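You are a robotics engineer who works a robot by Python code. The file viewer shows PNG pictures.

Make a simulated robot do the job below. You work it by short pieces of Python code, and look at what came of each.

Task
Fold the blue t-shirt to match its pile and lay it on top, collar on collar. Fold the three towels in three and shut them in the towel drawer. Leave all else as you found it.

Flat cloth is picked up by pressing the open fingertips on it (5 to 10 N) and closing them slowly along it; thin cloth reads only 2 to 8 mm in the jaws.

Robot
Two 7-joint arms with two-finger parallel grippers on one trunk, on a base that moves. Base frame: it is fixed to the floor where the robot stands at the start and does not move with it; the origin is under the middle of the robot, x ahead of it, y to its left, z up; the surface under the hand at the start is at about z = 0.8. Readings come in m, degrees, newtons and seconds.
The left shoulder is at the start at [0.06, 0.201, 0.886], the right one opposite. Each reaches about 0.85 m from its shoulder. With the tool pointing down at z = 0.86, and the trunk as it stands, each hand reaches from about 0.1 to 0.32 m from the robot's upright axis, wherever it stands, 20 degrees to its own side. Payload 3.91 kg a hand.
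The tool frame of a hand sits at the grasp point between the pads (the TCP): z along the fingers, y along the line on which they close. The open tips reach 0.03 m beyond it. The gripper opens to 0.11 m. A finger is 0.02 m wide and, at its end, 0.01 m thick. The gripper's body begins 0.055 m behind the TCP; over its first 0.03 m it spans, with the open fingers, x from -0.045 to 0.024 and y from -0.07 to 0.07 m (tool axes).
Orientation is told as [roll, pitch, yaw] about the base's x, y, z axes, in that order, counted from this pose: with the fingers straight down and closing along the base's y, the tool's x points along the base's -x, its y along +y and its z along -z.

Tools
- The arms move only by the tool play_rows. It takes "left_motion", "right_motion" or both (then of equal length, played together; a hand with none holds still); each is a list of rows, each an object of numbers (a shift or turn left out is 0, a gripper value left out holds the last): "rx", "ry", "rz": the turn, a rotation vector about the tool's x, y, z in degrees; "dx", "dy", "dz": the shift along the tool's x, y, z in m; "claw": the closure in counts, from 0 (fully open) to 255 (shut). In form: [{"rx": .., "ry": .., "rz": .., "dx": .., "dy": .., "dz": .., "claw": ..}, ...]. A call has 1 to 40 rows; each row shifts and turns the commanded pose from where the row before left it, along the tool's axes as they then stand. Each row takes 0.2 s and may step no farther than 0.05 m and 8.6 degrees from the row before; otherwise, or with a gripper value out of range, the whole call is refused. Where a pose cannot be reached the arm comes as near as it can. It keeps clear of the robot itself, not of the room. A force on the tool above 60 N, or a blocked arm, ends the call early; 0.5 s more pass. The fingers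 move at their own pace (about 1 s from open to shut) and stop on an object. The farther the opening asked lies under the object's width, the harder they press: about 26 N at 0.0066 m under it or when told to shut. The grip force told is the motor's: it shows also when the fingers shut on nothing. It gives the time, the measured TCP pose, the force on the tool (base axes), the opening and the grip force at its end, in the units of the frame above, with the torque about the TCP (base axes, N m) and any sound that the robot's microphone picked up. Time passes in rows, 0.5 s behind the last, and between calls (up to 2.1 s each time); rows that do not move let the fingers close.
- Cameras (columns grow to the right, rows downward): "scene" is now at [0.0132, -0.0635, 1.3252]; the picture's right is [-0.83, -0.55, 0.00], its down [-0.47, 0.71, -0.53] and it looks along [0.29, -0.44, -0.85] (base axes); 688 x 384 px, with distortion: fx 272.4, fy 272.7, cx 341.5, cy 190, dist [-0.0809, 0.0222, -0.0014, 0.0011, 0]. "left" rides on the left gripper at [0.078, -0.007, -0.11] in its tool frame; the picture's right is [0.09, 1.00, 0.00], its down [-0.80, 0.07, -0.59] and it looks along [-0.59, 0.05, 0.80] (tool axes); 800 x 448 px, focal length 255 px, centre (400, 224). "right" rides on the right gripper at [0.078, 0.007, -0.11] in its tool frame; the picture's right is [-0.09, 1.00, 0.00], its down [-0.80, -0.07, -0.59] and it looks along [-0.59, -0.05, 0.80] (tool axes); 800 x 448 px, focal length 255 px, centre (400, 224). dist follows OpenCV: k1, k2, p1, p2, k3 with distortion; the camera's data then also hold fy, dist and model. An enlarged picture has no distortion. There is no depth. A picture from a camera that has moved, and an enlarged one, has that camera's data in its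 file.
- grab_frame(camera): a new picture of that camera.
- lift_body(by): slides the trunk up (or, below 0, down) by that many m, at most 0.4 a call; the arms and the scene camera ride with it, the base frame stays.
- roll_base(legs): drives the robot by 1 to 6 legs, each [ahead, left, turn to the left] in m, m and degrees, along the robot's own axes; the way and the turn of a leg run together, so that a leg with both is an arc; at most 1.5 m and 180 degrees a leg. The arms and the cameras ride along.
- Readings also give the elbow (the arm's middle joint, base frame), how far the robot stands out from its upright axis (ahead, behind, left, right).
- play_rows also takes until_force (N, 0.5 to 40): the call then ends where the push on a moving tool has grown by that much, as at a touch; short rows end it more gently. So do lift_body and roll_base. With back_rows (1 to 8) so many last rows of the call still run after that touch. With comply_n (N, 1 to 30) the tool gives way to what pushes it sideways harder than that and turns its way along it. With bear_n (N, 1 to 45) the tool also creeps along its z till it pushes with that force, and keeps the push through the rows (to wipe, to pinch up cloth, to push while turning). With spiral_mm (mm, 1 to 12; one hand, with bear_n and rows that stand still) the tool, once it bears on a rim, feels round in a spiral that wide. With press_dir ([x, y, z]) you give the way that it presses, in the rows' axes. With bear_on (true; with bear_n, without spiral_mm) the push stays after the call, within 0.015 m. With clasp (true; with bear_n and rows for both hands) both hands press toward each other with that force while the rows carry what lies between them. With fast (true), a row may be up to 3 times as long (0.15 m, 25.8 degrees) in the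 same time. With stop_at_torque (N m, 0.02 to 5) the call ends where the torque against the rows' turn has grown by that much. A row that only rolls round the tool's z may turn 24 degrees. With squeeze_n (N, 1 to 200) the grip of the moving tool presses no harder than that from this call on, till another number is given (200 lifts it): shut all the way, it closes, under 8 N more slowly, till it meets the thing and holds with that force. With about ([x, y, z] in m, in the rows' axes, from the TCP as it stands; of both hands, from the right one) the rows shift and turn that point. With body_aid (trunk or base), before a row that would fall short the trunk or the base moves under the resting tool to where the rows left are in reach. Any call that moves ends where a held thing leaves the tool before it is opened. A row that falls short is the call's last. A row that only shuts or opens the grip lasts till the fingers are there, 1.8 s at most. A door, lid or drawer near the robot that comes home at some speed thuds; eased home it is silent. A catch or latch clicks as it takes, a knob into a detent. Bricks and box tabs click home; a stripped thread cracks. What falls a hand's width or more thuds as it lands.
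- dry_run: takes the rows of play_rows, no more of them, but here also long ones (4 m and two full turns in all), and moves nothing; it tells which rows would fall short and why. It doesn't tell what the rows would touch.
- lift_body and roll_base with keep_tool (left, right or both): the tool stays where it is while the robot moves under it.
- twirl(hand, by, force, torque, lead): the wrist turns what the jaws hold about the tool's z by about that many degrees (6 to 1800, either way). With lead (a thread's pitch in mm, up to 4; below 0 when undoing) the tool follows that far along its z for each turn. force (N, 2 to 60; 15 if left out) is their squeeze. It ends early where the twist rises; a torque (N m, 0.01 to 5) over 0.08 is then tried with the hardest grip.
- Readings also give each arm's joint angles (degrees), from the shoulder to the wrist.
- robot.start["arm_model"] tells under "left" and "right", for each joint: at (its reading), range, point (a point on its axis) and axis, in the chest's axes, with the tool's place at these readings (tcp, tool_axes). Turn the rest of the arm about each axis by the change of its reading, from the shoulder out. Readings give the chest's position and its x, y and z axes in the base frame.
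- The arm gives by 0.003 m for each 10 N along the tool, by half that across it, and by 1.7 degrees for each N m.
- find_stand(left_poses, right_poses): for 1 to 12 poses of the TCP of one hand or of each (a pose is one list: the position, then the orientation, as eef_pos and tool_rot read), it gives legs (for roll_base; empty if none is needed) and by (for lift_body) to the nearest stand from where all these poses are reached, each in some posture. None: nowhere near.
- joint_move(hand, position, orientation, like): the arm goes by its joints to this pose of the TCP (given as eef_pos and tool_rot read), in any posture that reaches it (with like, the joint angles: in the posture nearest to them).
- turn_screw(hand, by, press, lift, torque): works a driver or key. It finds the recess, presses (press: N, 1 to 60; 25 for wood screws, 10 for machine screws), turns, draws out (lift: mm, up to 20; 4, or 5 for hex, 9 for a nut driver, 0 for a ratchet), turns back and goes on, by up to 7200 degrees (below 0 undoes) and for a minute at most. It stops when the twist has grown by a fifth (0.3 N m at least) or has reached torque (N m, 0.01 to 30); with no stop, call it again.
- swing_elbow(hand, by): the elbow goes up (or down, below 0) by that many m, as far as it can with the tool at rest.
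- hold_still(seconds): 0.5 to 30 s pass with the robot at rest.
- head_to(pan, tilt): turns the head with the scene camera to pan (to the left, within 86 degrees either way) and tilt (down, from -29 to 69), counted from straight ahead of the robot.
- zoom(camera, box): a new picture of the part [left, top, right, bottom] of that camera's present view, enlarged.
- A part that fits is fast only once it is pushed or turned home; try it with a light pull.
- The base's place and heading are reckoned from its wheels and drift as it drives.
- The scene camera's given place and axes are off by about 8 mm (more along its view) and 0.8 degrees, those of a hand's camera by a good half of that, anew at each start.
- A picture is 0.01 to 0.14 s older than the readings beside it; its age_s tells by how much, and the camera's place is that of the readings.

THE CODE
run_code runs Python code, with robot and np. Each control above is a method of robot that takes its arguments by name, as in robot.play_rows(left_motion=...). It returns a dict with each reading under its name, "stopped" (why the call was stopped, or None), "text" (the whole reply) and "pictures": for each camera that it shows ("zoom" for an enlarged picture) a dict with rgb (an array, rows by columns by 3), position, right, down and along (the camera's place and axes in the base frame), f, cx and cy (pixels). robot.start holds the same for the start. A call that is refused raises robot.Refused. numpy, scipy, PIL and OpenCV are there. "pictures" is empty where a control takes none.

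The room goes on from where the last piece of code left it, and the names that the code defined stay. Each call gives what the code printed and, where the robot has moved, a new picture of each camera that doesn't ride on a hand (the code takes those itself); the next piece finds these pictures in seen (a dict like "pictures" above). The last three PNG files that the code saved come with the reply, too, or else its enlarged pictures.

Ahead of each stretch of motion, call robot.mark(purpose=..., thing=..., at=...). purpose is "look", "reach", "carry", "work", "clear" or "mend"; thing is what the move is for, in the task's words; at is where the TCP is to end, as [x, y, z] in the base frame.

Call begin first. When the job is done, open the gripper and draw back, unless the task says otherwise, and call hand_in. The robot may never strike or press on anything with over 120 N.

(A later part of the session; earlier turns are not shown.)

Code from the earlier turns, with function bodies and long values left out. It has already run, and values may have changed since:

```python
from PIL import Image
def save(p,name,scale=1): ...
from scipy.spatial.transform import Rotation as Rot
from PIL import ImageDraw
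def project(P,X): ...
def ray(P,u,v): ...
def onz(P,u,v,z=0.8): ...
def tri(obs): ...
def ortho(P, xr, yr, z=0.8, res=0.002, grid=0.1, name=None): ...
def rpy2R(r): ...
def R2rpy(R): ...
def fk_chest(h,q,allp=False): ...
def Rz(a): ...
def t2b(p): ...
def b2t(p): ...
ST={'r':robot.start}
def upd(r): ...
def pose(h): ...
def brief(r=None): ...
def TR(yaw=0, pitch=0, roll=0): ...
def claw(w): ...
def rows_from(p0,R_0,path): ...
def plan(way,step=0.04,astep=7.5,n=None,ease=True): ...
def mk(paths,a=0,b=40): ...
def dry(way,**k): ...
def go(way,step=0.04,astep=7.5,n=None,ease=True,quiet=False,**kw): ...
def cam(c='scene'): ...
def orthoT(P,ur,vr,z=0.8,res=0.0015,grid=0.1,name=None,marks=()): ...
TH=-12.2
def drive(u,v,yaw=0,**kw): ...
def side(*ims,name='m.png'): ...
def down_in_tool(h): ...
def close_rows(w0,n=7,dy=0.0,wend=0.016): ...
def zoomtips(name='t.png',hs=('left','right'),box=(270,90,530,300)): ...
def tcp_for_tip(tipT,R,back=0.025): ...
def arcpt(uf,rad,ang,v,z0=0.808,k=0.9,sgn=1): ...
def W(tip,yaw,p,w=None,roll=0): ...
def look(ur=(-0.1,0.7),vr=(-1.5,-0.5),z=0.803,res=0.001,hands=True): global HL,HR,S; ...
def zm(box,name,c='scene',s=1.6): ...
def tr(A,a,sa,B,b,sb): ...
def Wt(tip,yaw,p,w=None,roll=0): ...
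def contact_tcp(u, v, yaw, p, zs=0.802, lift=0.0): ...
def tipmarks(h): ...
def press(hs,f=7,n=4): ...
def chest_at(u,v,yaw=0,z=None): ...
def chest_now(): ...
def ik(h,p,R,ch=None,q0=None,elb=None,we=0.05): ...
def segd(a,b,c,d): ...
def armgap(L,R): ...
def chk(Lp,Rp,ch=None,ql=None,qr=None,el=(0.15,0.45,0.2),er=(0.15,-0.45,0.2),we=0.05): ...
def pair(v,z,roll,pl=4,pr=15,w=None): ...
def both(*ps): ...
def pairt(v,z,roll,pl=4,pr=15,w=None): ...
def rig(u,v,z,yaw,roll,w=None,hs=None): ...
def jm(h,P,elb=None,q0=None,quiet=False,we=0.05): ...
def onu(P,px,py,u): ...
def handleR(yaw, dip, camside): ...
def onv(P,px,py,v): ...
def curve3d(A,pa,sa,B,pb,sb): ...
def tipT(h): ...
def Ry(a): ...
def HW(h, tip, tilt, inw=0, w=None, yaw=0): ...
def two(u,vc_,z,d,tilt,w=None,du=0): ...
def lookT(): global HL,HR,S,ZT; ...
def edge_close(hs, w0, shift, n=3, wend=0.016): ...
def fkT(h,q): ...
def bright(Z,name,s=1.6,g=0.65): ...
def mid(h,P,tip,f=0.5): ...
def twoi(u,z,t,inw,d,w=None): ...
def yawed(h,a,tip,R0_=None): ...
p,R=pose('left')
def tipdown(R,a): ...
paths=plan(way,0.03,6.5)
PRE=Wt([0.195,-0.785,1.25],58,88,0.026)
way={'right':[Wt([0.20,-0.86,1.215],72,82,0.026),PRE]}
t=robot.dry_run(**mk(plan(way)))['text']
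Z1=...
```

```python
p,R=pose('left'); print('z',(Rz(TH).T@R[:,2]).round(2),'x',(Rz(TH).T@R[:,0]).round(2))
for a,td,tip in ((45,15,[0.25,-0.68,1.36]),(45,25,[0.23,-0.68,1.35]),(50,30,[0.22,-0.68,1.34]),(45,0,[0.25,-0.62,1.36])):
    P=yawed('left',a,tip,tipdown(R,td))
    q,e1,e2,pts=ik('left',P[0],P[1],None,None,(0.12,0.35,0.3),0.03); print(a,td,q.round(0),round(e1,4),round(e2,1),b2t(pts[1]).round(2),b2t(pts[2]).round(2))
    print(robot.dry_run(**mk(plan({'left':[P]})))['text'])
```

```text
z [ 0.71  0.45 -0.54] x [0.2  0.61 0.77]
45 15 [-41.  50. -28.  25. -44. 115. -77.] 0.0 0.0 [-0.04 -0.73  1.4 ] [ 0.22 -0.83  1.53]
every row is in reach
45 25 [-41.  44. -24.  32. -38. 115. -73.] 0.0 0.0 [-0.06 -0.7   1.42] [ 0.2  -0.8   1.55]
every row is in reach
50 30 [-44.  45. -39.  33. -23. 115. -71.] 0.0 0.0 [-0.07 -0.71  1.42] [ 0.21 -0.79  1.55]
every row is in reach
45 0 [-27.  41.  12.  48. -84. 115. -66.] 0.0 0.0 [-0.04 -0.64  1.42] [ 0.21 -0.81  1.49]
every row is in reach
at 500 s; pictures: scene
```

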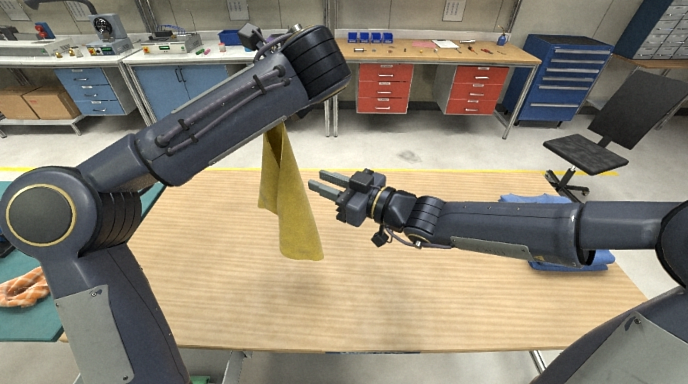

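```python
PL=yawed('left',20,[0.27,-0.68,1.375],tipdown(R,6))
PRE=Wt([0.205,-0.735,1.275],38,90,0.026)
way={'left':[PL],'right':[PRE]}
t=robot.dry_run(**mk(plan(way,0.025,5)))['text']; print(t)
q,e1,e2,pts=ik('right',PRE[0],PRE[1],None,None,(0.12,-0.45,0.15),0.03); print(q.round(0),e1,b2t(pts[1]).round(2))
if 'every row' in t:
    go(way,step=0.025,astep=5)
    r=upd(robot.hold_still(seconds=0.6))
    Z1=robot.zoom(camera='scene',box=[220,110,330,220])['pictures']['zoom']; bright(Z1,'z1.png',1.8,0.8)
    ZR=robot.zoom(camera='right',box=[290,40,510,260])['pictures']['zoom']; bright(ZR,'zr.png',1.8,0.75)
```

```text
every row is in reach
[ -82.   34.  -57.  118.  164.   42. -157.] 7.669326568655033e-06 [-0.21 -0.96  1.47]
t 503.4 stopped None base [-0.0713, -0.7288, -12.1] chest z 1.1405
  left T [ 0.2558 -0.6981  1.3938] rot [27.1, 45.2, -104.1] F [0.1, -0.2, -1.2] w 0.0027 g 26.4 q [-16.9, 39.2, 45.3, 53.2, -95.5, 111.5, -76.7] elb [-0.04 -0.61  1.41]
  right T [ 0.1818 -0.7542  1.2762] rot [57.2, -90.0, -31.2] F [-0.5, 0.6, 0.3] w 0.0272 g 0.1 q [-91.2, 46.8, -73.5, 118.3, 156.4, 46.9, -136.4] elb [-0.25 -0.89  1.44]
  >> left joints allow a turn about the tool's z of: [90.0, -250.0] | right joints allow a turn about the tool's z of: [330.0, 0.0]
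at 505 s; pictures: scene, z1.png, zr.png
```

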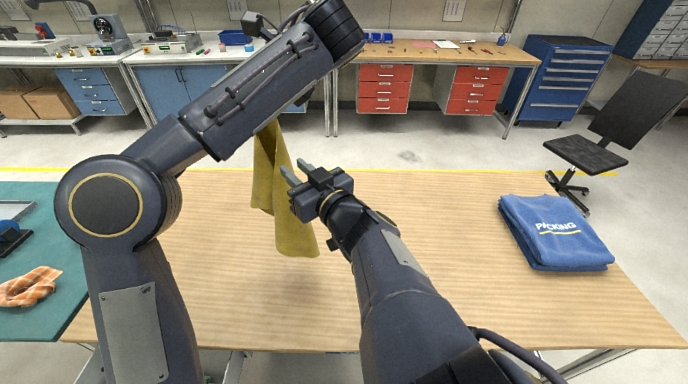

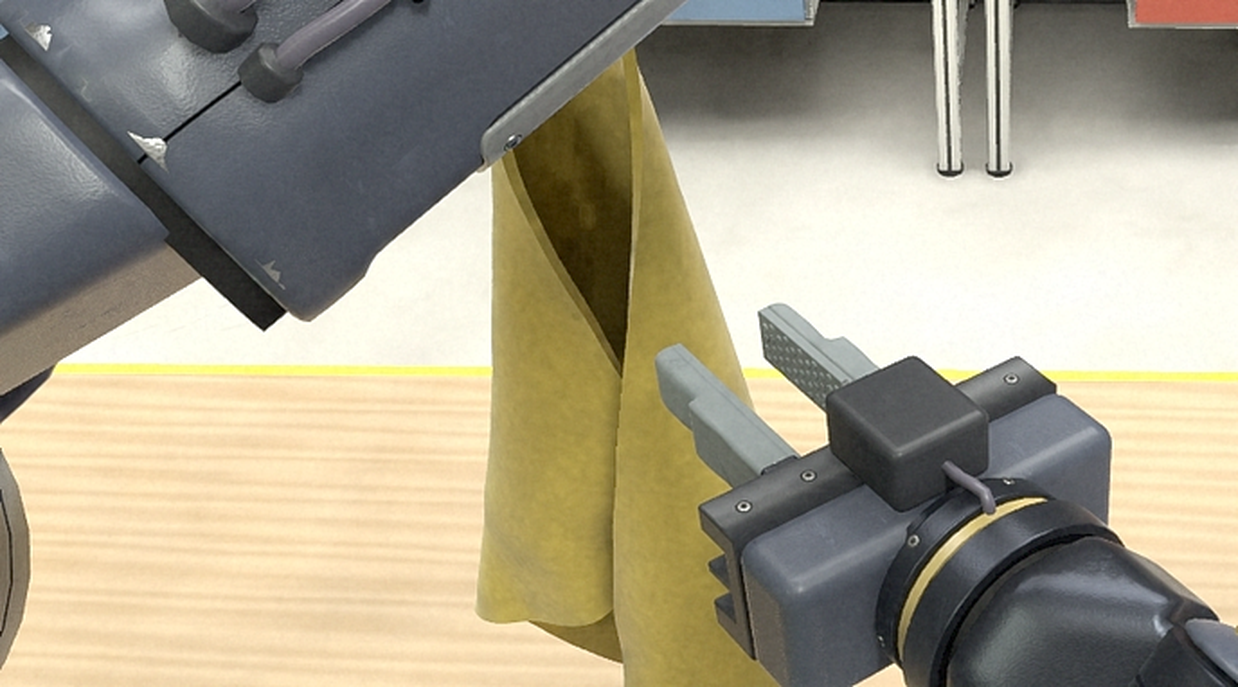

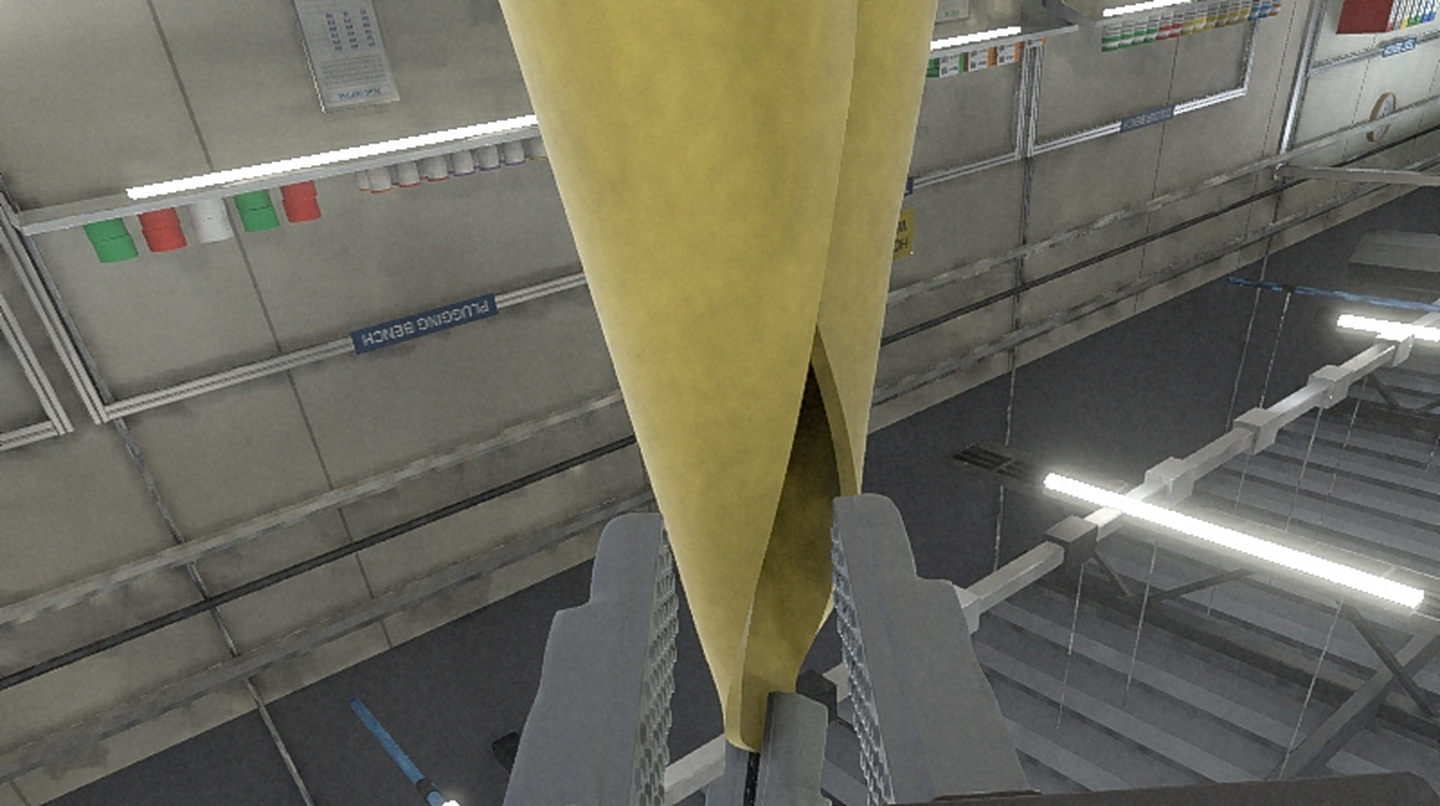

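```python
hb=[(816,340),(828,390),(842,440),(851,490),(845,560),(832,610),(808,655),(797,690)]
for X,e,b in curve3d(Z1,[(508,160),(522,200),(545,245),(570,290),(595,330),(617,368)],1.8,ZR,hb,1.8): print('short',b2t(X).round(3),round(e,4),b.round(0))
hd=[(815,330),(795,430),(775,500),(758,580),(742,650),(733,720)]
for X,e,b in curve3d(Z1,[(630,70),(636,130),(635,200),(629,280),(622,360)],1.8,ZR,hd,1.8): print('long',b2t(X).round(3),round(e,4),b.round(0))
print(tipT('left'),tipT('right'))
```

```text
short [ 0.244 -0.667  1.319] 0.0 [846. 551.]
short [ 0.24  -0.67   1.307] 0.0 [849. 516.]
short [ 0.232 -0.677  1.294] 0.0 [851. 488.]
short [ 0.23  -0.683  1.278] 0.0 [840. 431.]
short [ 0.227 -0.689  1.263] 0.0 [824. 372.]
short [ 0.22  -0.697  1.253] 0.0007 [816. 340.]
long [ 0.244 -0.711  1.351] 0.0018 [733. 720.]
long [ 0.235 -0.714  1.336] 0.0 [736. 697.]
long [ 0.231 -0.711  1.313] 0.0001 [750. 616.]
long [ 0.226 -0.705  1.285] 0.0001 [776. 497.]
long [ 0.221 -0.699  1.255] 0.0 [811. 350.]
[ 0.27002844 -0.67932851  1.37508177] [ 0.20498025 -0.73482686  1.2759    ]
at 505 s; pictures: none, as the robot has not moved
```

```python
way={'right':[Wt([0.218,-0.690,1.298],38,90,0.016),Wt([0.252,-0.6595,1.300],38,90,0.016)]}
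slide=[Wt([0.243,-0.664,1.26],38,90),Wt([0.228,-0.668,1.21],38,90),Wt([0.212,-0.672,1.16],38,90)]
t=robot.dry_run(**mk(plan({'right':way['right']+slide},0.02,5)))['text']; print(t)
if 'every row' in t:
    go({'right':way['right'][:1]},step=0.02,astep=5)
    ZR=robot.zoom(camera='right',box=[310,90,490,250])['pictures']['zoom']; bright(ZR,'zr.png',1.7,0.7)
    Z1=robot.zoom(camera='scene',box=[220,110,330,220])['pictures']['zoom']; bright(Z1,'z1.png',1.8,0.8)
```

```text
right hand would fall short: row 11, 12, 13, 14, 15 (row 11: joint 5 at its end (1 is at the shoulder); short by 0.018 m and 0.0 degrees; another posture of the arm reaches the last pose; with body_aid the robot looks for a place from which the rows are in reach)
at 507 s; pictures: scene
```

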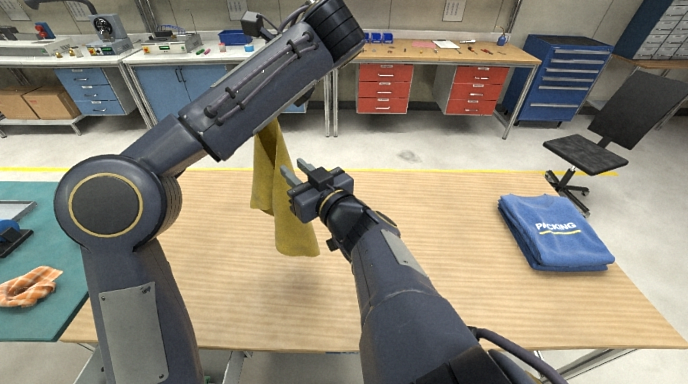

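```python
for y1,p1,y2,p2 in ((42,85,50,78),(44,85,55,85),(40,80,42,72),(45,85,60,80)):
    way={'right':[Wt([0.218,-0.690,1.298],y1,p1,0.016),Wt([0.251,-0.659,1.300],y1,p1,0.016)]}
    slide=[Wt(t,y1+(y2-y1)*f,p1+(p2-p1)*f) for t,f in (([0.243,-0.664,1.26],.25),([0.228,-0.668,1.21],.55),([0.212,-0.672,1.16],.85),([0.20,-0.676,1.12],1))]
    print(y1,p1,y2,p2,robot.dry_run(**mk(plan({'right':way['right']+slide},0.02,5)))['text'][:150])
    q,e1,e2,pts=ik('right',slide[-1][0],slide[-1][1],None,None,(0.12,-0.3,0.3),0.02); print('   ',q.round(0),round(e1,4),b2t(pts[1]).round(2))
```

```text
42 85 50 78 every row is in reach
    [ -47.   44.  -18.  115.  158.   45. -172.] 0.0 [-0.08 -0.96  1.43]
44 85 55 85 every row is in reach
    [ -40.   47.  -15.  115.  150.   56. -172.] 0.0 [-0.05 -0.97  1.41]
40 80 42 72 every row is in reach
    [ -70.   49.  -40.  115.  164.   37. -156.] 0.0 [-0.15 -0.89  1.43]
45 85 60 80 every row is in reach
    [ -31.   43.   -6.  112.  138.   45. -170.] 0.0 [-0.04 -1.01  1.41]
at 508 s; pictures: scene
```

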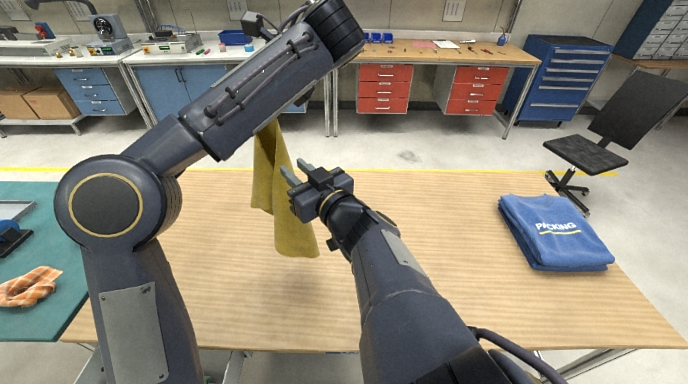

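```python
go({'right':[Wt([0.2195,-0.690,1.299],41,85,0.016)]},step=0.02,astep=5)
ZR=robot.zoom(camera='right',box=[310,90,490,250])['pictures']['zoom']; bright(ZR,'zr.png',1.7,0.7)
Z1=robot.zoom(camera='scene',box=[220,110,330,220])['pictures']['zoom']; bright(Z1,'z1.png',1.8,0.8)
R=pose('right')[1]; p=pose('right')[0]
I=Image.open('zr.png'); D=ImageDraw.Draw(I)
for adv in (0,0.02,0.043):
    for x in tipmarks('right'):
        c=project(ZR,t2b(x)+R[:,2]*adv)*1.7; D.ellipse([c[0]-3,c[1]-3,c[0]+3,c[1]+3],fill={0:(255,0,0),0.02:(0,255,0),0.043:(0,0,255)}[adv])
I.save('zr.png')
```

```text
t 509.0 stopped None base [-0.0713, -0.7288, -12.1] chest z 1.1405
  left T [ 0.2557 -0.6977  1.3939] rot [27.1, 45.2, -104.1] F [0.1, -0.5, -0.9] w 0.0027 g 25.6 q [-16.9, 39.2, 45.3, 53.2, -95.5, 111.4, -76.7] elb [-0.04 -0.61  1.41]
  right T [ 0.1966 -0.7095  1.3017] rot [1.6, -85.0, 27.2] F [-0.4, 0.5, 0.2] w 0.0162 g 0.2 q [-89.2, 44.0, -68.2, 106.9, 145.1, 33.7, -128.1] elb [-0.24 -0.91  1.45]
  >> right joints allow a turn about the tool's z of: [330.0, -10.0]
at 509 s; pictures: scene, z1.png, zr.png
```

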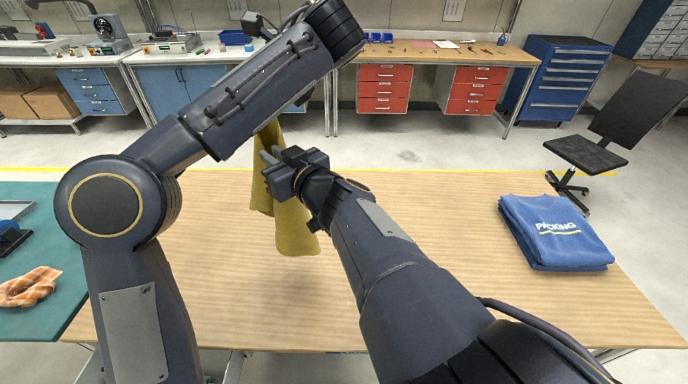

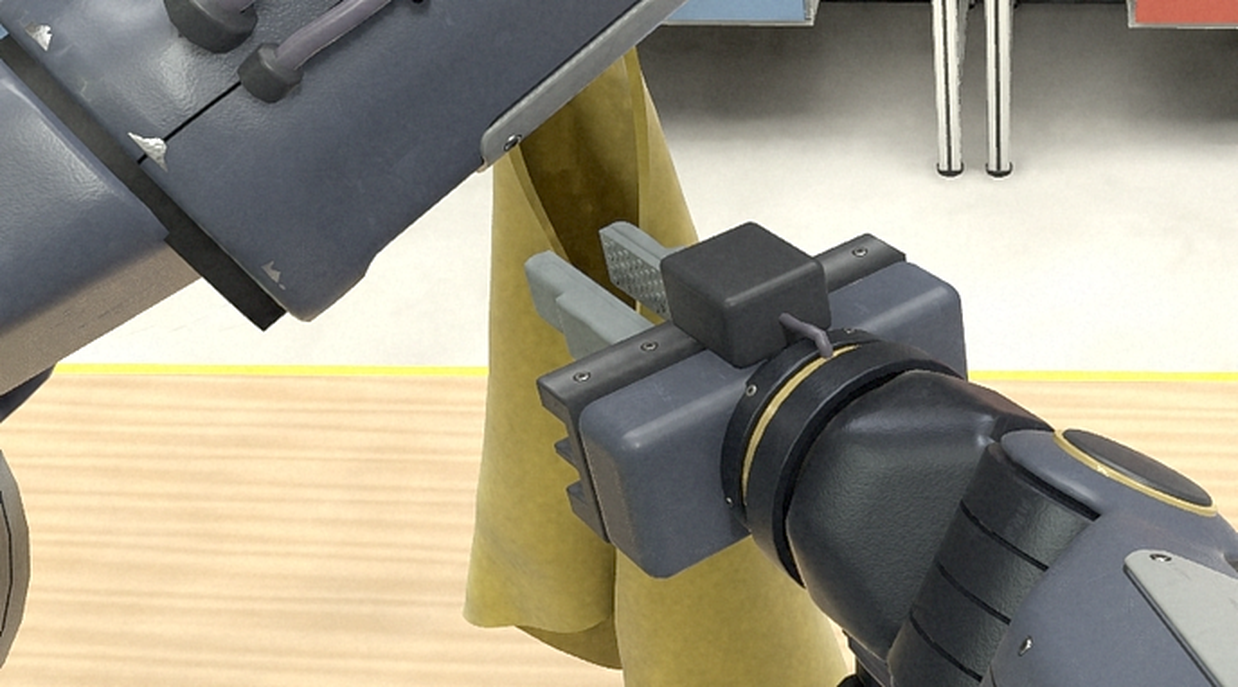

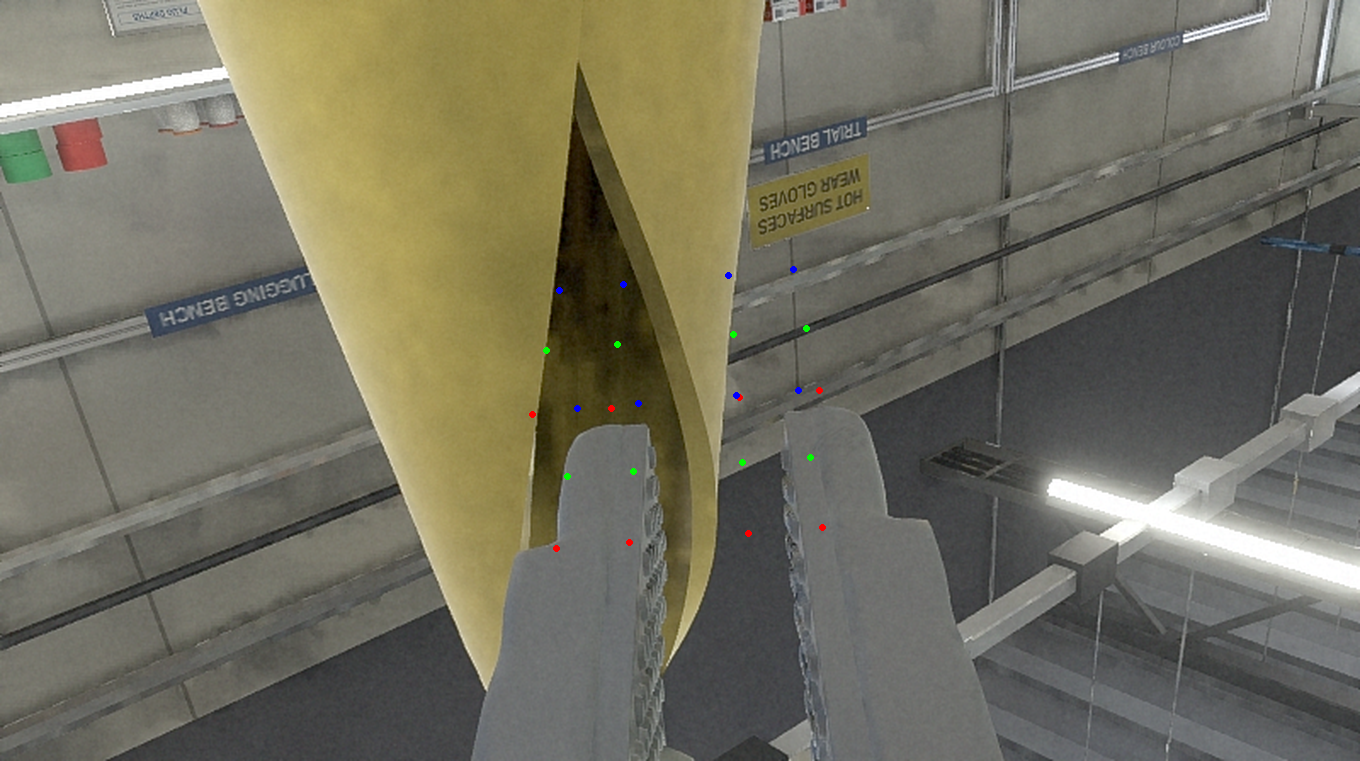

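```python
robot.mark(purpose='work',thing='yellow towel',at=t2b([0.19,-0.69,1.13]).tolist())
way={'right':[Wt([0.233,-0.6818,1.299],41,85,0.016),Wt([0.2505,-0.666,1.295],41,85,0.016),Wt([0.245,-0.665,1.26],43,83,0.016),Wt([0.230,-0.668,1.21],46,81,0.016)]}
t=robot.dry_run(**mk(plan(way,0.014,5)))['text']; print(t)
if 'every row' in t:
    go(way,step=0.014,astep=5)
    ZR=robot.zoom(camera='right',box=[290,20,510,250])['pictures']['zoom']; bright(ZR,'zr.png',1.7,0.7)
    Z1=robot.zoom(camera='scene',box=[215,125,335,245])['pictures']['zoom']; bright(Z1,'z1.png',1.8,0.8)
```

```text
every row is in reach
t 512.4 stopped None base [-0.0713, -0.7288, -12.1] chest z 1.1397
  left T [ 0.2557 -0.6976  1.3939] rot [27.1, 45.2, -104.1] F [0.3, -0.7, -1.0] w 0.0027 g 26.4 q [-16.9, 39.2, 45.3, 53.1, -95.5, 111.5, -76.9] elb [-0.04 -0.61  1.41]
  right T [ 0.2096 -0.6911  1.2153] rot [-2.1, -81.2, 35.9] F [-0.2, 0.3, 0.4] w 0.0162 g 0.1 q [-79.8, 53.7, -61.7, 107.6, 147.4, 45.3, -129.9] elb [-0.19 -0.86  1.42]
  >> right joints allow a turn about the tool's z of: [350.0, -80.0]
at 513 s; pictures: scene, zr.png, z1.png
```

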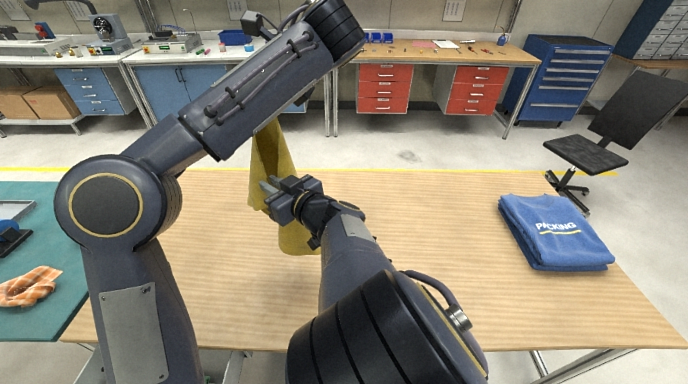

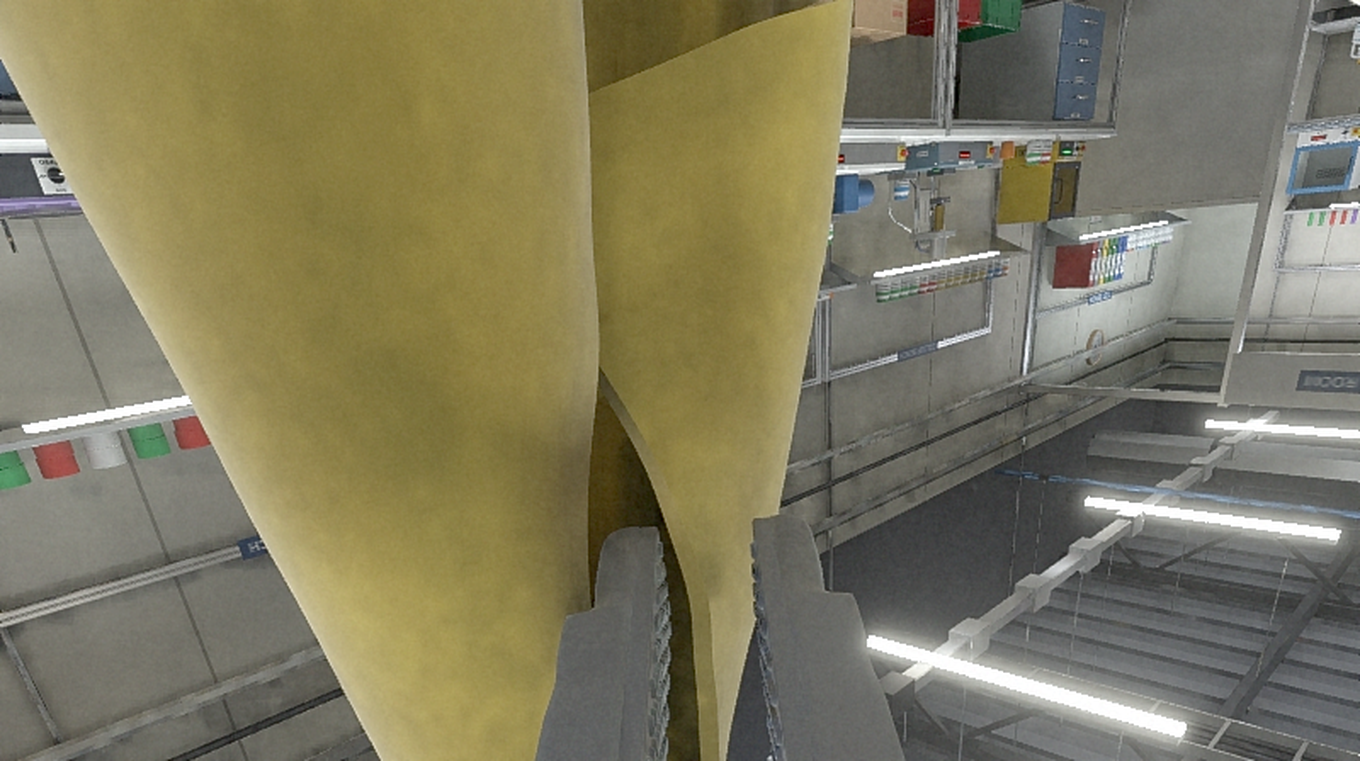

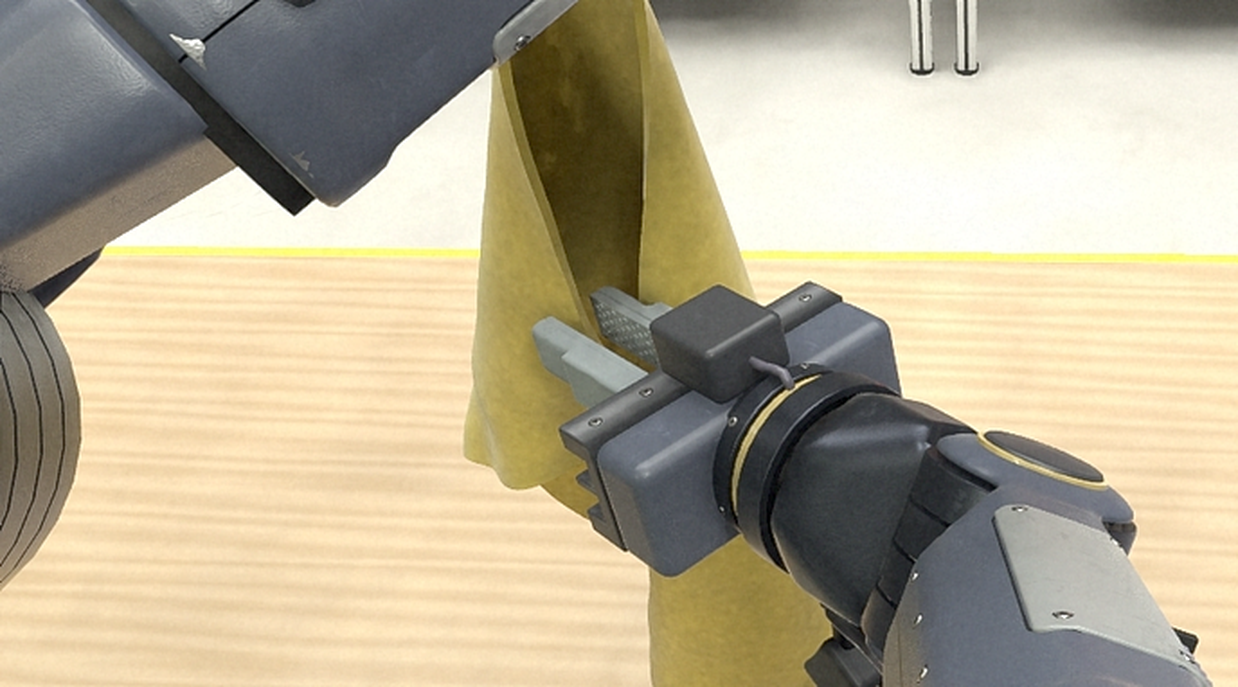

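```python
p,R=pose('right')
hb=[(712,760),(708,680),(701,600),(685,555),(665,510),(635,435),(602,378)]
for X,e,b in curve3d(Z1,[(540,190),(560,250),(578,295),(590,322),(603,342)],1.8,ZR,hb,1.7): print('short',b2t(X).round(3),(R.T@(X-p)).round(3),round(e,4),b.round(0))
for X,e,b in curve3d(Z1,[(467,458),(495,470),(510,487),(540,486)],1.8,ZR,[(850,0),(780,20),(700,50),(592,93)],1.7): print('bottom',b2t(X).round(3),(R.T@(X-p)).round(3),round(e,4),b.round(0))
HR=cam('right'); bright(HR,'h.png',1.6,0.75)
```

```text
short [ 0.238 -0.663  1.264] [-0.054 -0.001  0.032] 0.0034 [712. 760.]
short [ 0.223 -0.674  1.25 ] [-0.037  0.002  0.016] 0.0001 [712. 760.]
short [ 0.217 -0.679  1.232] [-0.019  0.003  0.011] 0.0 [709. 702.]
short [ 0.214 -0.682  1.222] [-0.008  0.003  0.008] 0.0 [707. 664.]
short [ 0.209 -0.687  1.216] [-0.001  0.003  0.002] 0.0 [705. 649.]
bottom [ 0.241 -0.604  1.12 ] [0.081 0.039 0.098] 0.0 [846.   1.]
bottom [ 0.23  -0.62   1.123] [0.081 0.035 0.079] 0.0 [844.   2.]
bottom [ 0.22  -0.63   1.125] [0.081 0.035 0.065] 0.0015 [850.   0.]
bottom [ 0.216 -0.644  1.129] [0.08  0.029 0.051] 0.0 [831.   5.]
at 515 s; pictures: h.png
```

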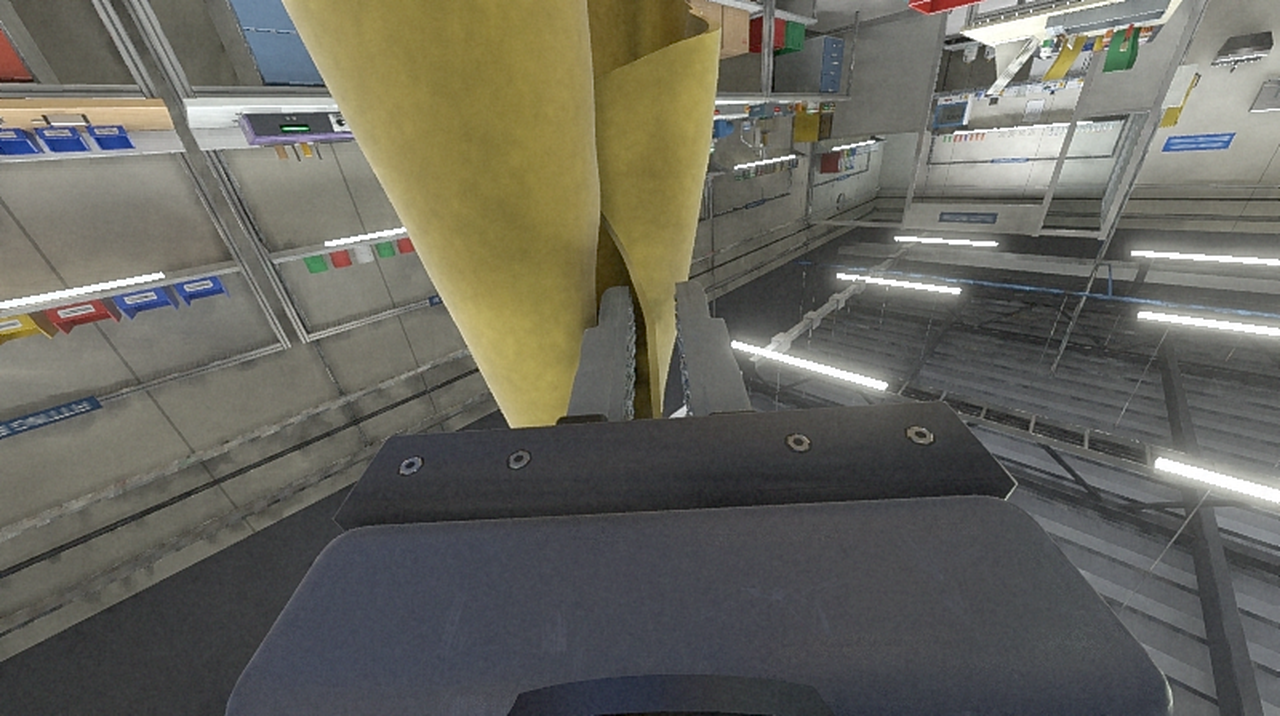

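```python
way={'right':[Wt([0.232,-0.663,1.185],47,80,0.016),Wt([0.226,-0.662,1.158],48,79,0.016)]}
t=robot.dry_run(**mk(plan(way,0.014,5)))['text']; print(t)
if 'every row' in t:
    go(way,step=0.014,astep=5)
    ZR=robot.zoom(camera='right',box=[290,50,510,260])['pictures']['zoom']; bright(ZR,'zr.png',1.7,0.7)
    Z1=robot.zoom(camera='scene',box=[215,135,335,245])['pictures']['zoom']; bright(Z1,'z1.png',1.8,0.8)
```

```text
every row is in reach
t 516.4 stopped None base [-0.0713, -0.7288, -12.1] chest z 1.1398
  left T [ 0.2558 -0.6975  1.3939] rot [27.1, 45.2, -104.1] F [0.5, -0.6, -0.8] w 0.0027 g 26.4 q [-16.9, 39.1, 45.3, 53.1, -95.5, 111.5, -76.9] elb [-0.04 -0.61  1.41]
  right T [ 0.2069 -0.6838  1.1638] rot [2.5, -79.0, 33.2] F [-0.2, 0.2, 0.1] w 0.0162 g 0.0 q [-76.8, 59.4, -58.7, 108.8, 150.4, 50.5, -131.2] elb [-0.17 -0.84  1.4 ]
  >> right joints allow a turn about the tool's z of: [350.0, -70.0]
at 517 s; pictures: scene, zr.png, z1.png
```

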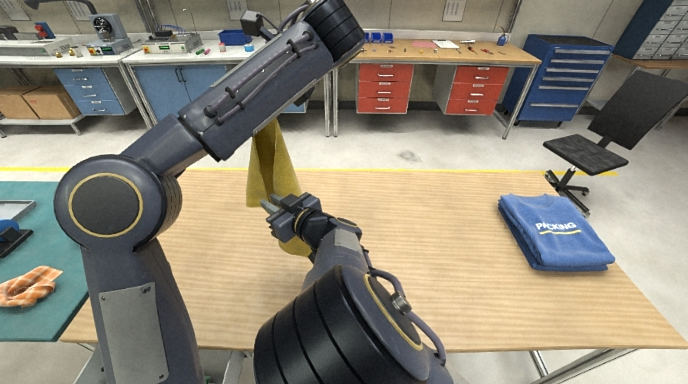

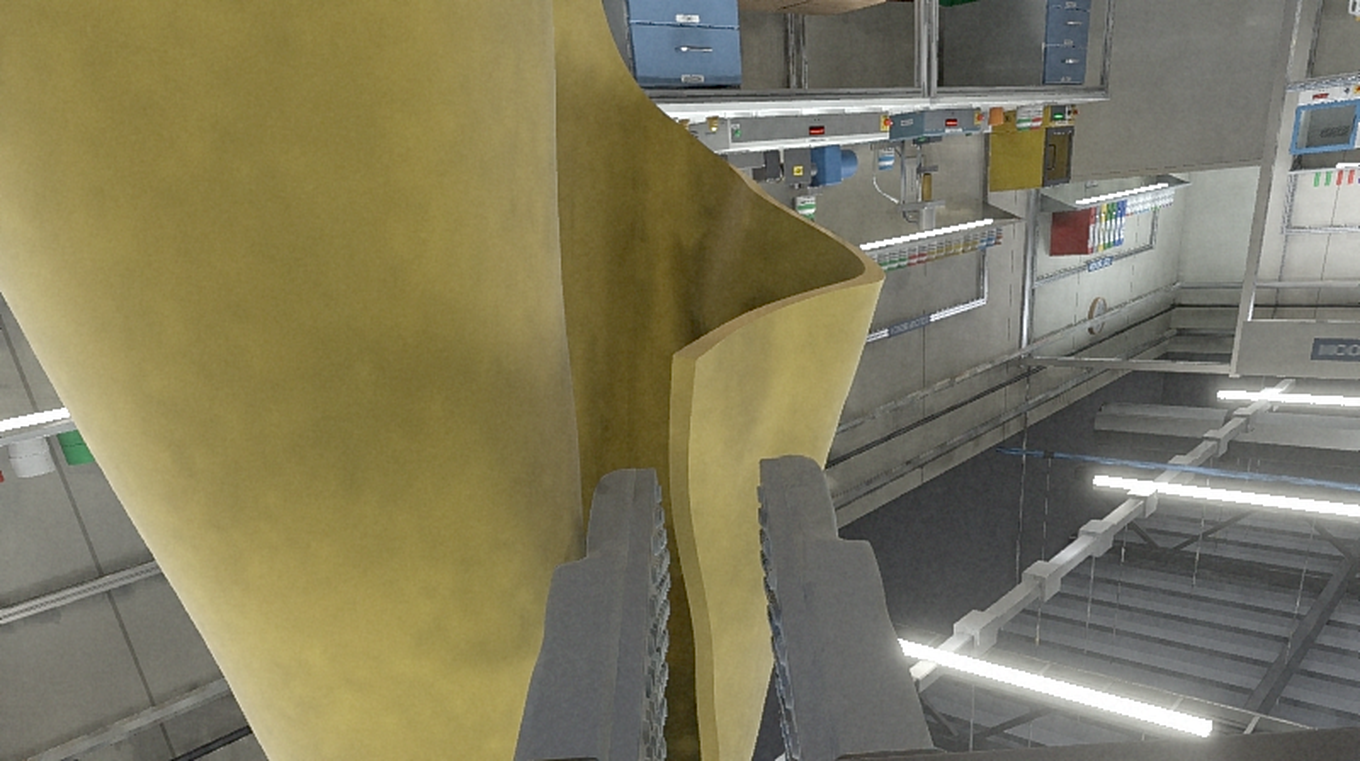

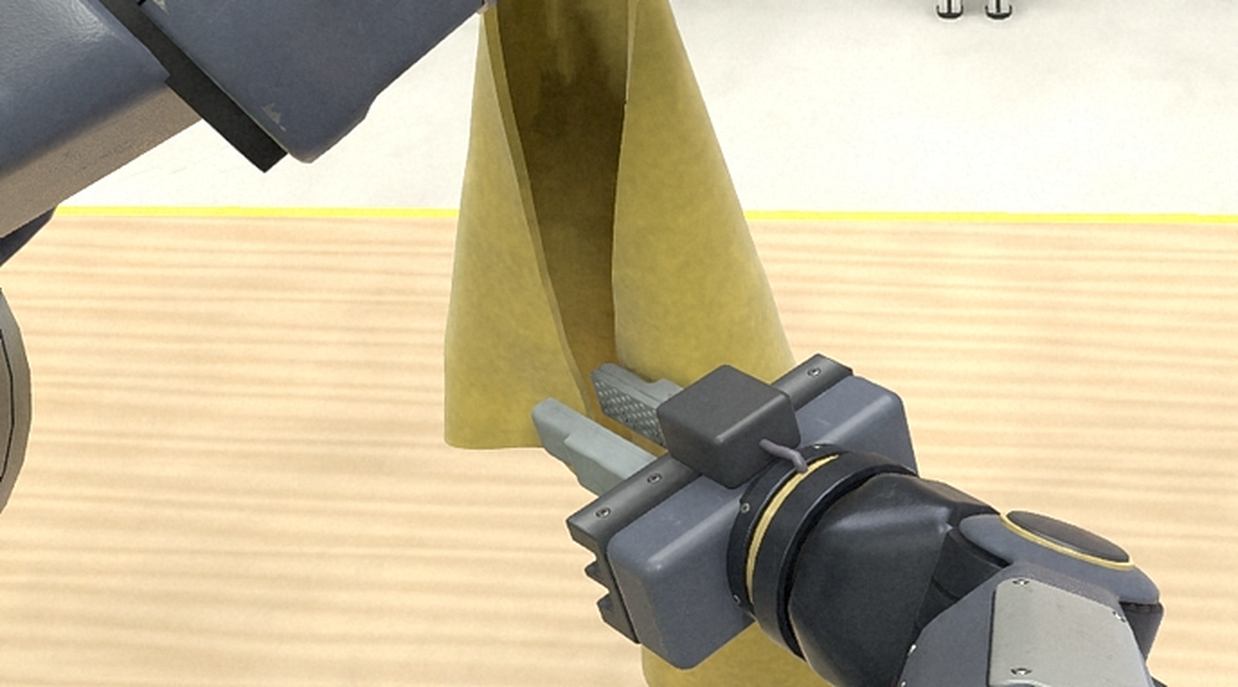

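```python
p,R=pose('right'); d=ray(ZR,685/1.7,357/1.7); o=np.array(ZR['position'])
for s in (0.12,0.13,0.14,0.15,0.16): X=o+d*s; print(s,(R.T@(X-p)).round(4),b2t(X).round(3),(project(Z1,X)*1.8).round(0), 'dist A %.3f'%np.linalg.norm(b2t(X)-tipT('left')))
print(np.round([project(Z1,t2b(x))*1.8 for x in tipmarks('right')]).tolist())
print(np.round([project(ZR,t2b(x))*1.7 for x in tipmarks('right')]).tolist())
X=tr(Z1,(447,443),1.8,ZR,(882,278),1.7); print((R.T@(t2b(X)-p)).round(4))
Z3=robot.zoom(camera='scene',box=[250,185,295,215])['pictures']['zoom']; bright(Z3,'z3.png',1.6,0.8)
```

```text
0.12 [0.0355 0.0038 0.0026] [ 0.201 -0.684  1.128] [630. 496.] dist A 0.256
0.13 [0.0321 0.0035 0.012 ] [ 0.208 -0.677  1.13 ] [614. 480.] dist A 0.253
0.14 [0.0287 0.0033 0.0214] [ 0.215 -0.67   1.132] [598. 464.] dist A 0.250
0.15 [0.0253 0.003  0.0308] [ 0.222 -0.663  1.133] [583. 449.] dist A 0.247
0.16 [0.0219 0.0027 0.0402] [ 0.228 -0.656  1.135] [567. 434.] dist A 0.245
[[581.0, 362.0], [603.0, 349.0], [596.0, 404.0], [617.0, 391.0], [546.0, 383.0], [524.0, 397.0], [562.0, 425.0], [540.0, 439.0]]
[[640.0, 558.0], [585.0, 562.0], [626.0, 455.0], [566.0, 460.0], [731.0, 551.0], [788.0, 546.0], [724.0, 447.0], [785.0, 442.0]]
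[ 0.2244 -0.6065  1.13  ] [0.0027 0.0027]
[0.0203 0.0386 0.0743]
at 519 s; pictures: z3.png
```

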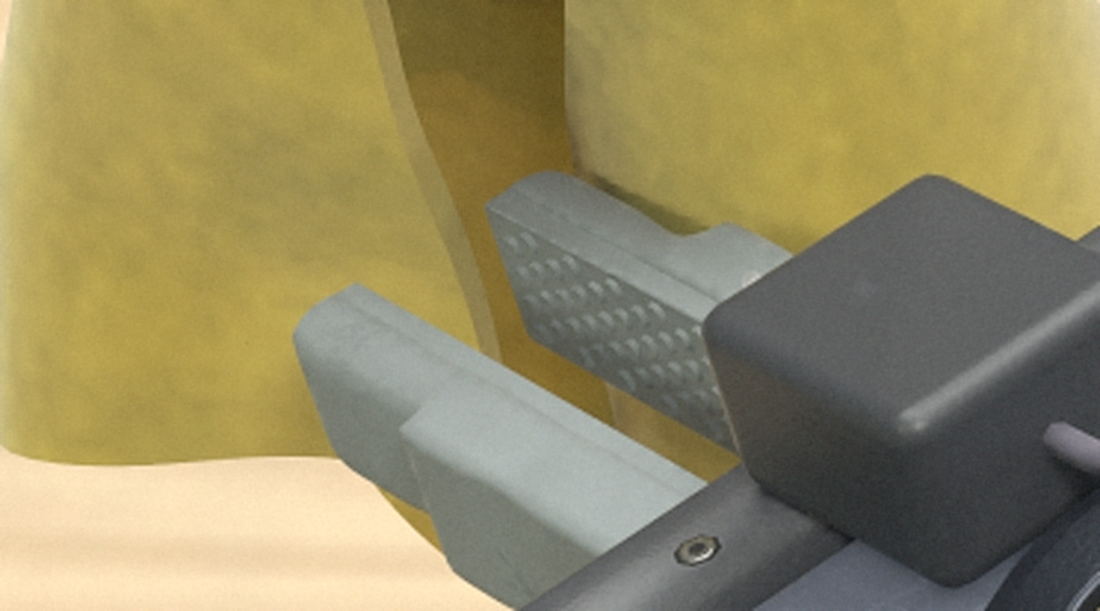

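```python
tip=b2t(p+R@np.array([0.022,0.0075,0.03+0.014])); print(tip)
way={'right':[Wt(tip,56,80,0.024)]}
t=robot.dry_run(**mk(plan(way,0.009,3)))['text']; print(t)
if 'every row' in t:
    go(way,step=0.009,astep=3)
    ZR=robot.zoom(camera='right',box=[320,110,480,240])['pictures']['zoom']; bright(ZR,'zr.png',1.7,0.7)
    Z3=robot.zoom(camera='scene',box=[240,180,300,225])['pictures']['zoom']; bright(Z3,'z3.png',1.6,0.8)
```

```text
[ 0.22730488 -0.649709    1.13387902]
every row is in reach
t 520.6 stopped None base [-0.0713, -0.7288, -12.1] chest z 1.1398
  left T [ 0.2556 -0.6974  1.394 ] rot [27.1, 45.2, -104.1] F [0.4, -0.2, -0.7] w 0.0027 g 26.2 q [-16.9, 39.1, 45.3, 53.1, -95.5, 111.5, -76.9] elb [-0.04 -0.61  1.41]
  right T [ 0.2108 -0.674   1.1388] rot [-1.0, -79.7, 44.9] F [0.2, 0.2, 0.4] w 0.0241 g 0.2 q [-70.2, 62.8, -55.9, 105.7, 145.3, 60.2, -132.1] elb [-0.14 -0.83  1.38]
  >> right joints allow a turn about the tool's z of: [360.0, -60.0]
at 522 s; pictures: scene, zr.png, z3.png
```

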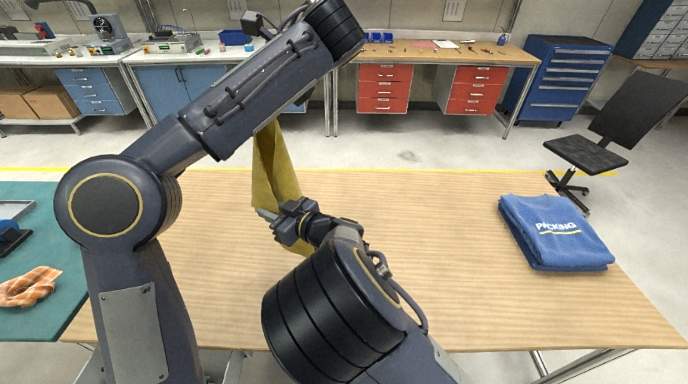

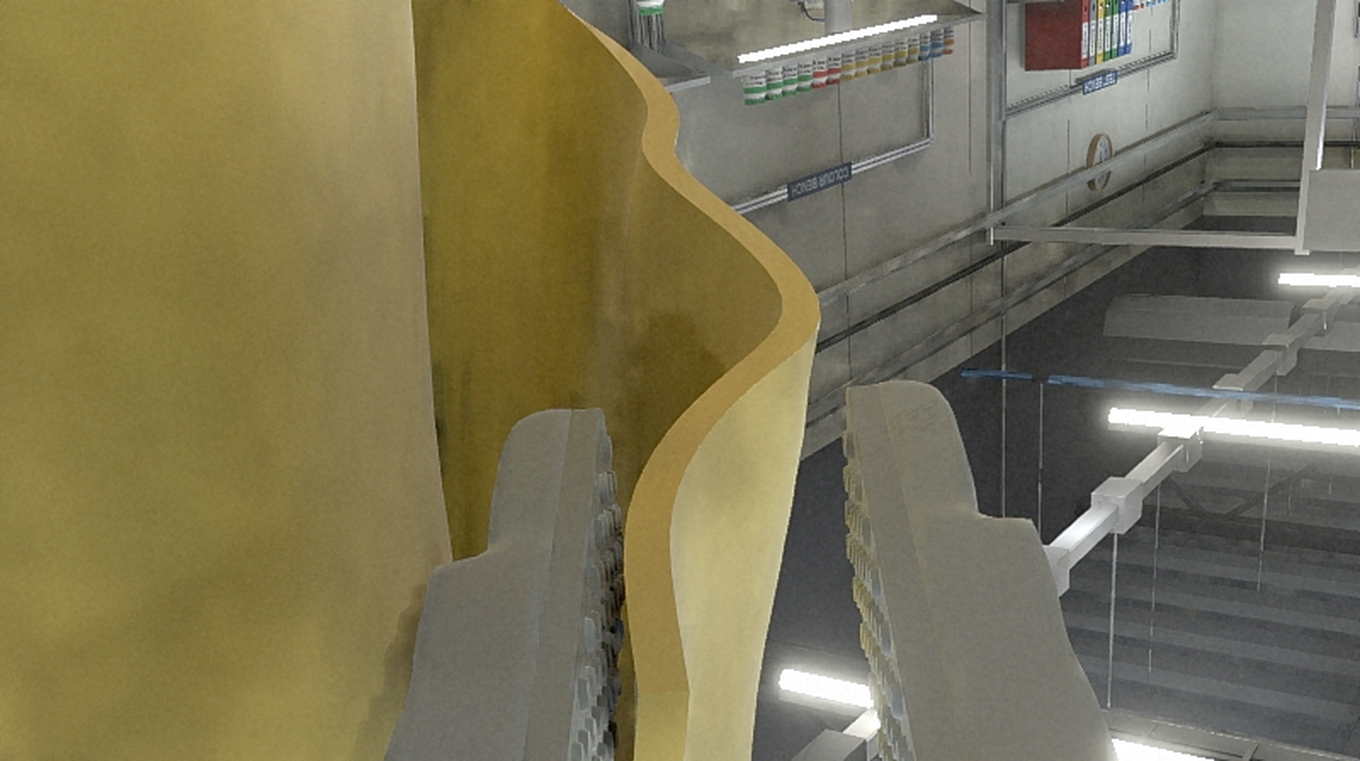

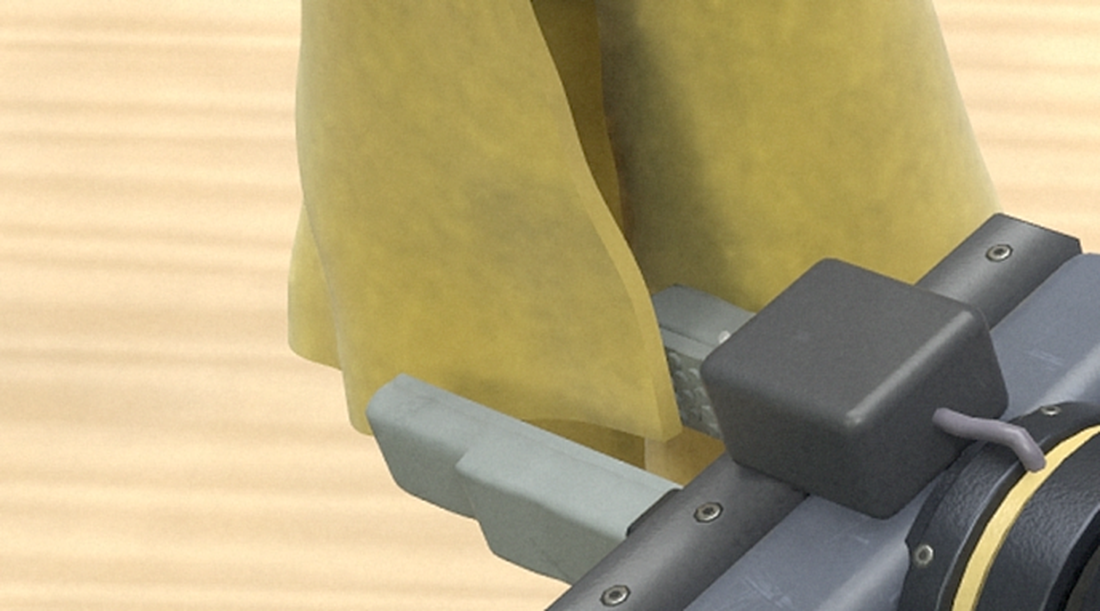

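```python
p,R=pose('right')
m=np.array([project(Z3,t2b(x))*1.6 for x in tipmarks('right')]); print(m.round(0).tolist())
off=np.array([403,375])-m[4]; print(off)
X=tr(Z3,(673-off[0],438-off[1]),1.6,ZR,(662-38,695-15),1.7); Bt=R.T@(t2b(X)-p); print(Bt.round(4))
X2=tr(Z3,(540-off[0],420-off[1]),1.6,ZR,(662-38,490-15),1.7); print((R.T@(t2b(X2)-p)).round(4))
```

```text
[[492.0, 261.0], [532.0, 229.0], [526.0, 346.0], [566.0, 314.0], [392.0, 340.0], [349.0, 374.0], [429.0, 425.0], [387.0, 459.0]]
[10.74120224 34.74339395]
[ 0.2076 -0.6889  1.1372] [0.0012 0.0012]
[ 0.0041 -0.0056 -0.0136]
[ 0.2228 -0.663   1.1287] [0.0015 0.0015]
[ 0.0071 -0.0038  0.0173]
at 522 s; pictures: none, as the robot has not moved
```

```python
robot.mark(purpose='reach',thing='yellow towel',at=(p+R@np.array([-0.002,-0.003,-0.02])).tolist())
rows=[{'dx':-0.001,'dy':-0.001,'dz':-0.01,'claw':claw(0.021)},{'dx':-0.001,'dy':-0.002,'dz':-0.01,'claw':claw(0.017)},{},{'claw':255},{'claw':255}]
r=upd(robot.play_rows(right_motion=rows)); brief(r)
ZR=robot.zoom(camera='right',box=[320,110,480,240])['pictures']['zoom']; bright(ZR,'zr.png',1.7,0.7)
Z3=robot.zoom(camera='scene',box=[240,180,300,225])['pictures']['zoom']; bright(Z3,'z3.png',1.6,0.8)
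```

```text
t 523.1 stopped None base [-0.0713, -0.7288, -12.1] chest z 1.1397
  left T [ 0.2558 -0.6976  1.3939] rot [27.1, 45.2, -104.1] F [0.1, -0.6, -0.8] w 0.0027 g 26.3 q [-16.9, 39.1, 45.3, 53.1, -95.5, 111.5, -76.9] elb [-0.04 -0.61  1.41]
  right T [ 0.2019 -0.6916  1.1444] rot [-0.6, -79.6, 44.5] F [0.1, 0.5, 0.3] w 0.0031 g 26.3 q [-70.7, 60.4, -57.2, 109.1, 143.6, 61.8, -132.7] elb [-0.14 -0.84  1.39]
  >> right joints allow a turn about the tool's z of: [360.0, -60.0]
at 524 s; pictures: scene, zr.png, z3.png
```

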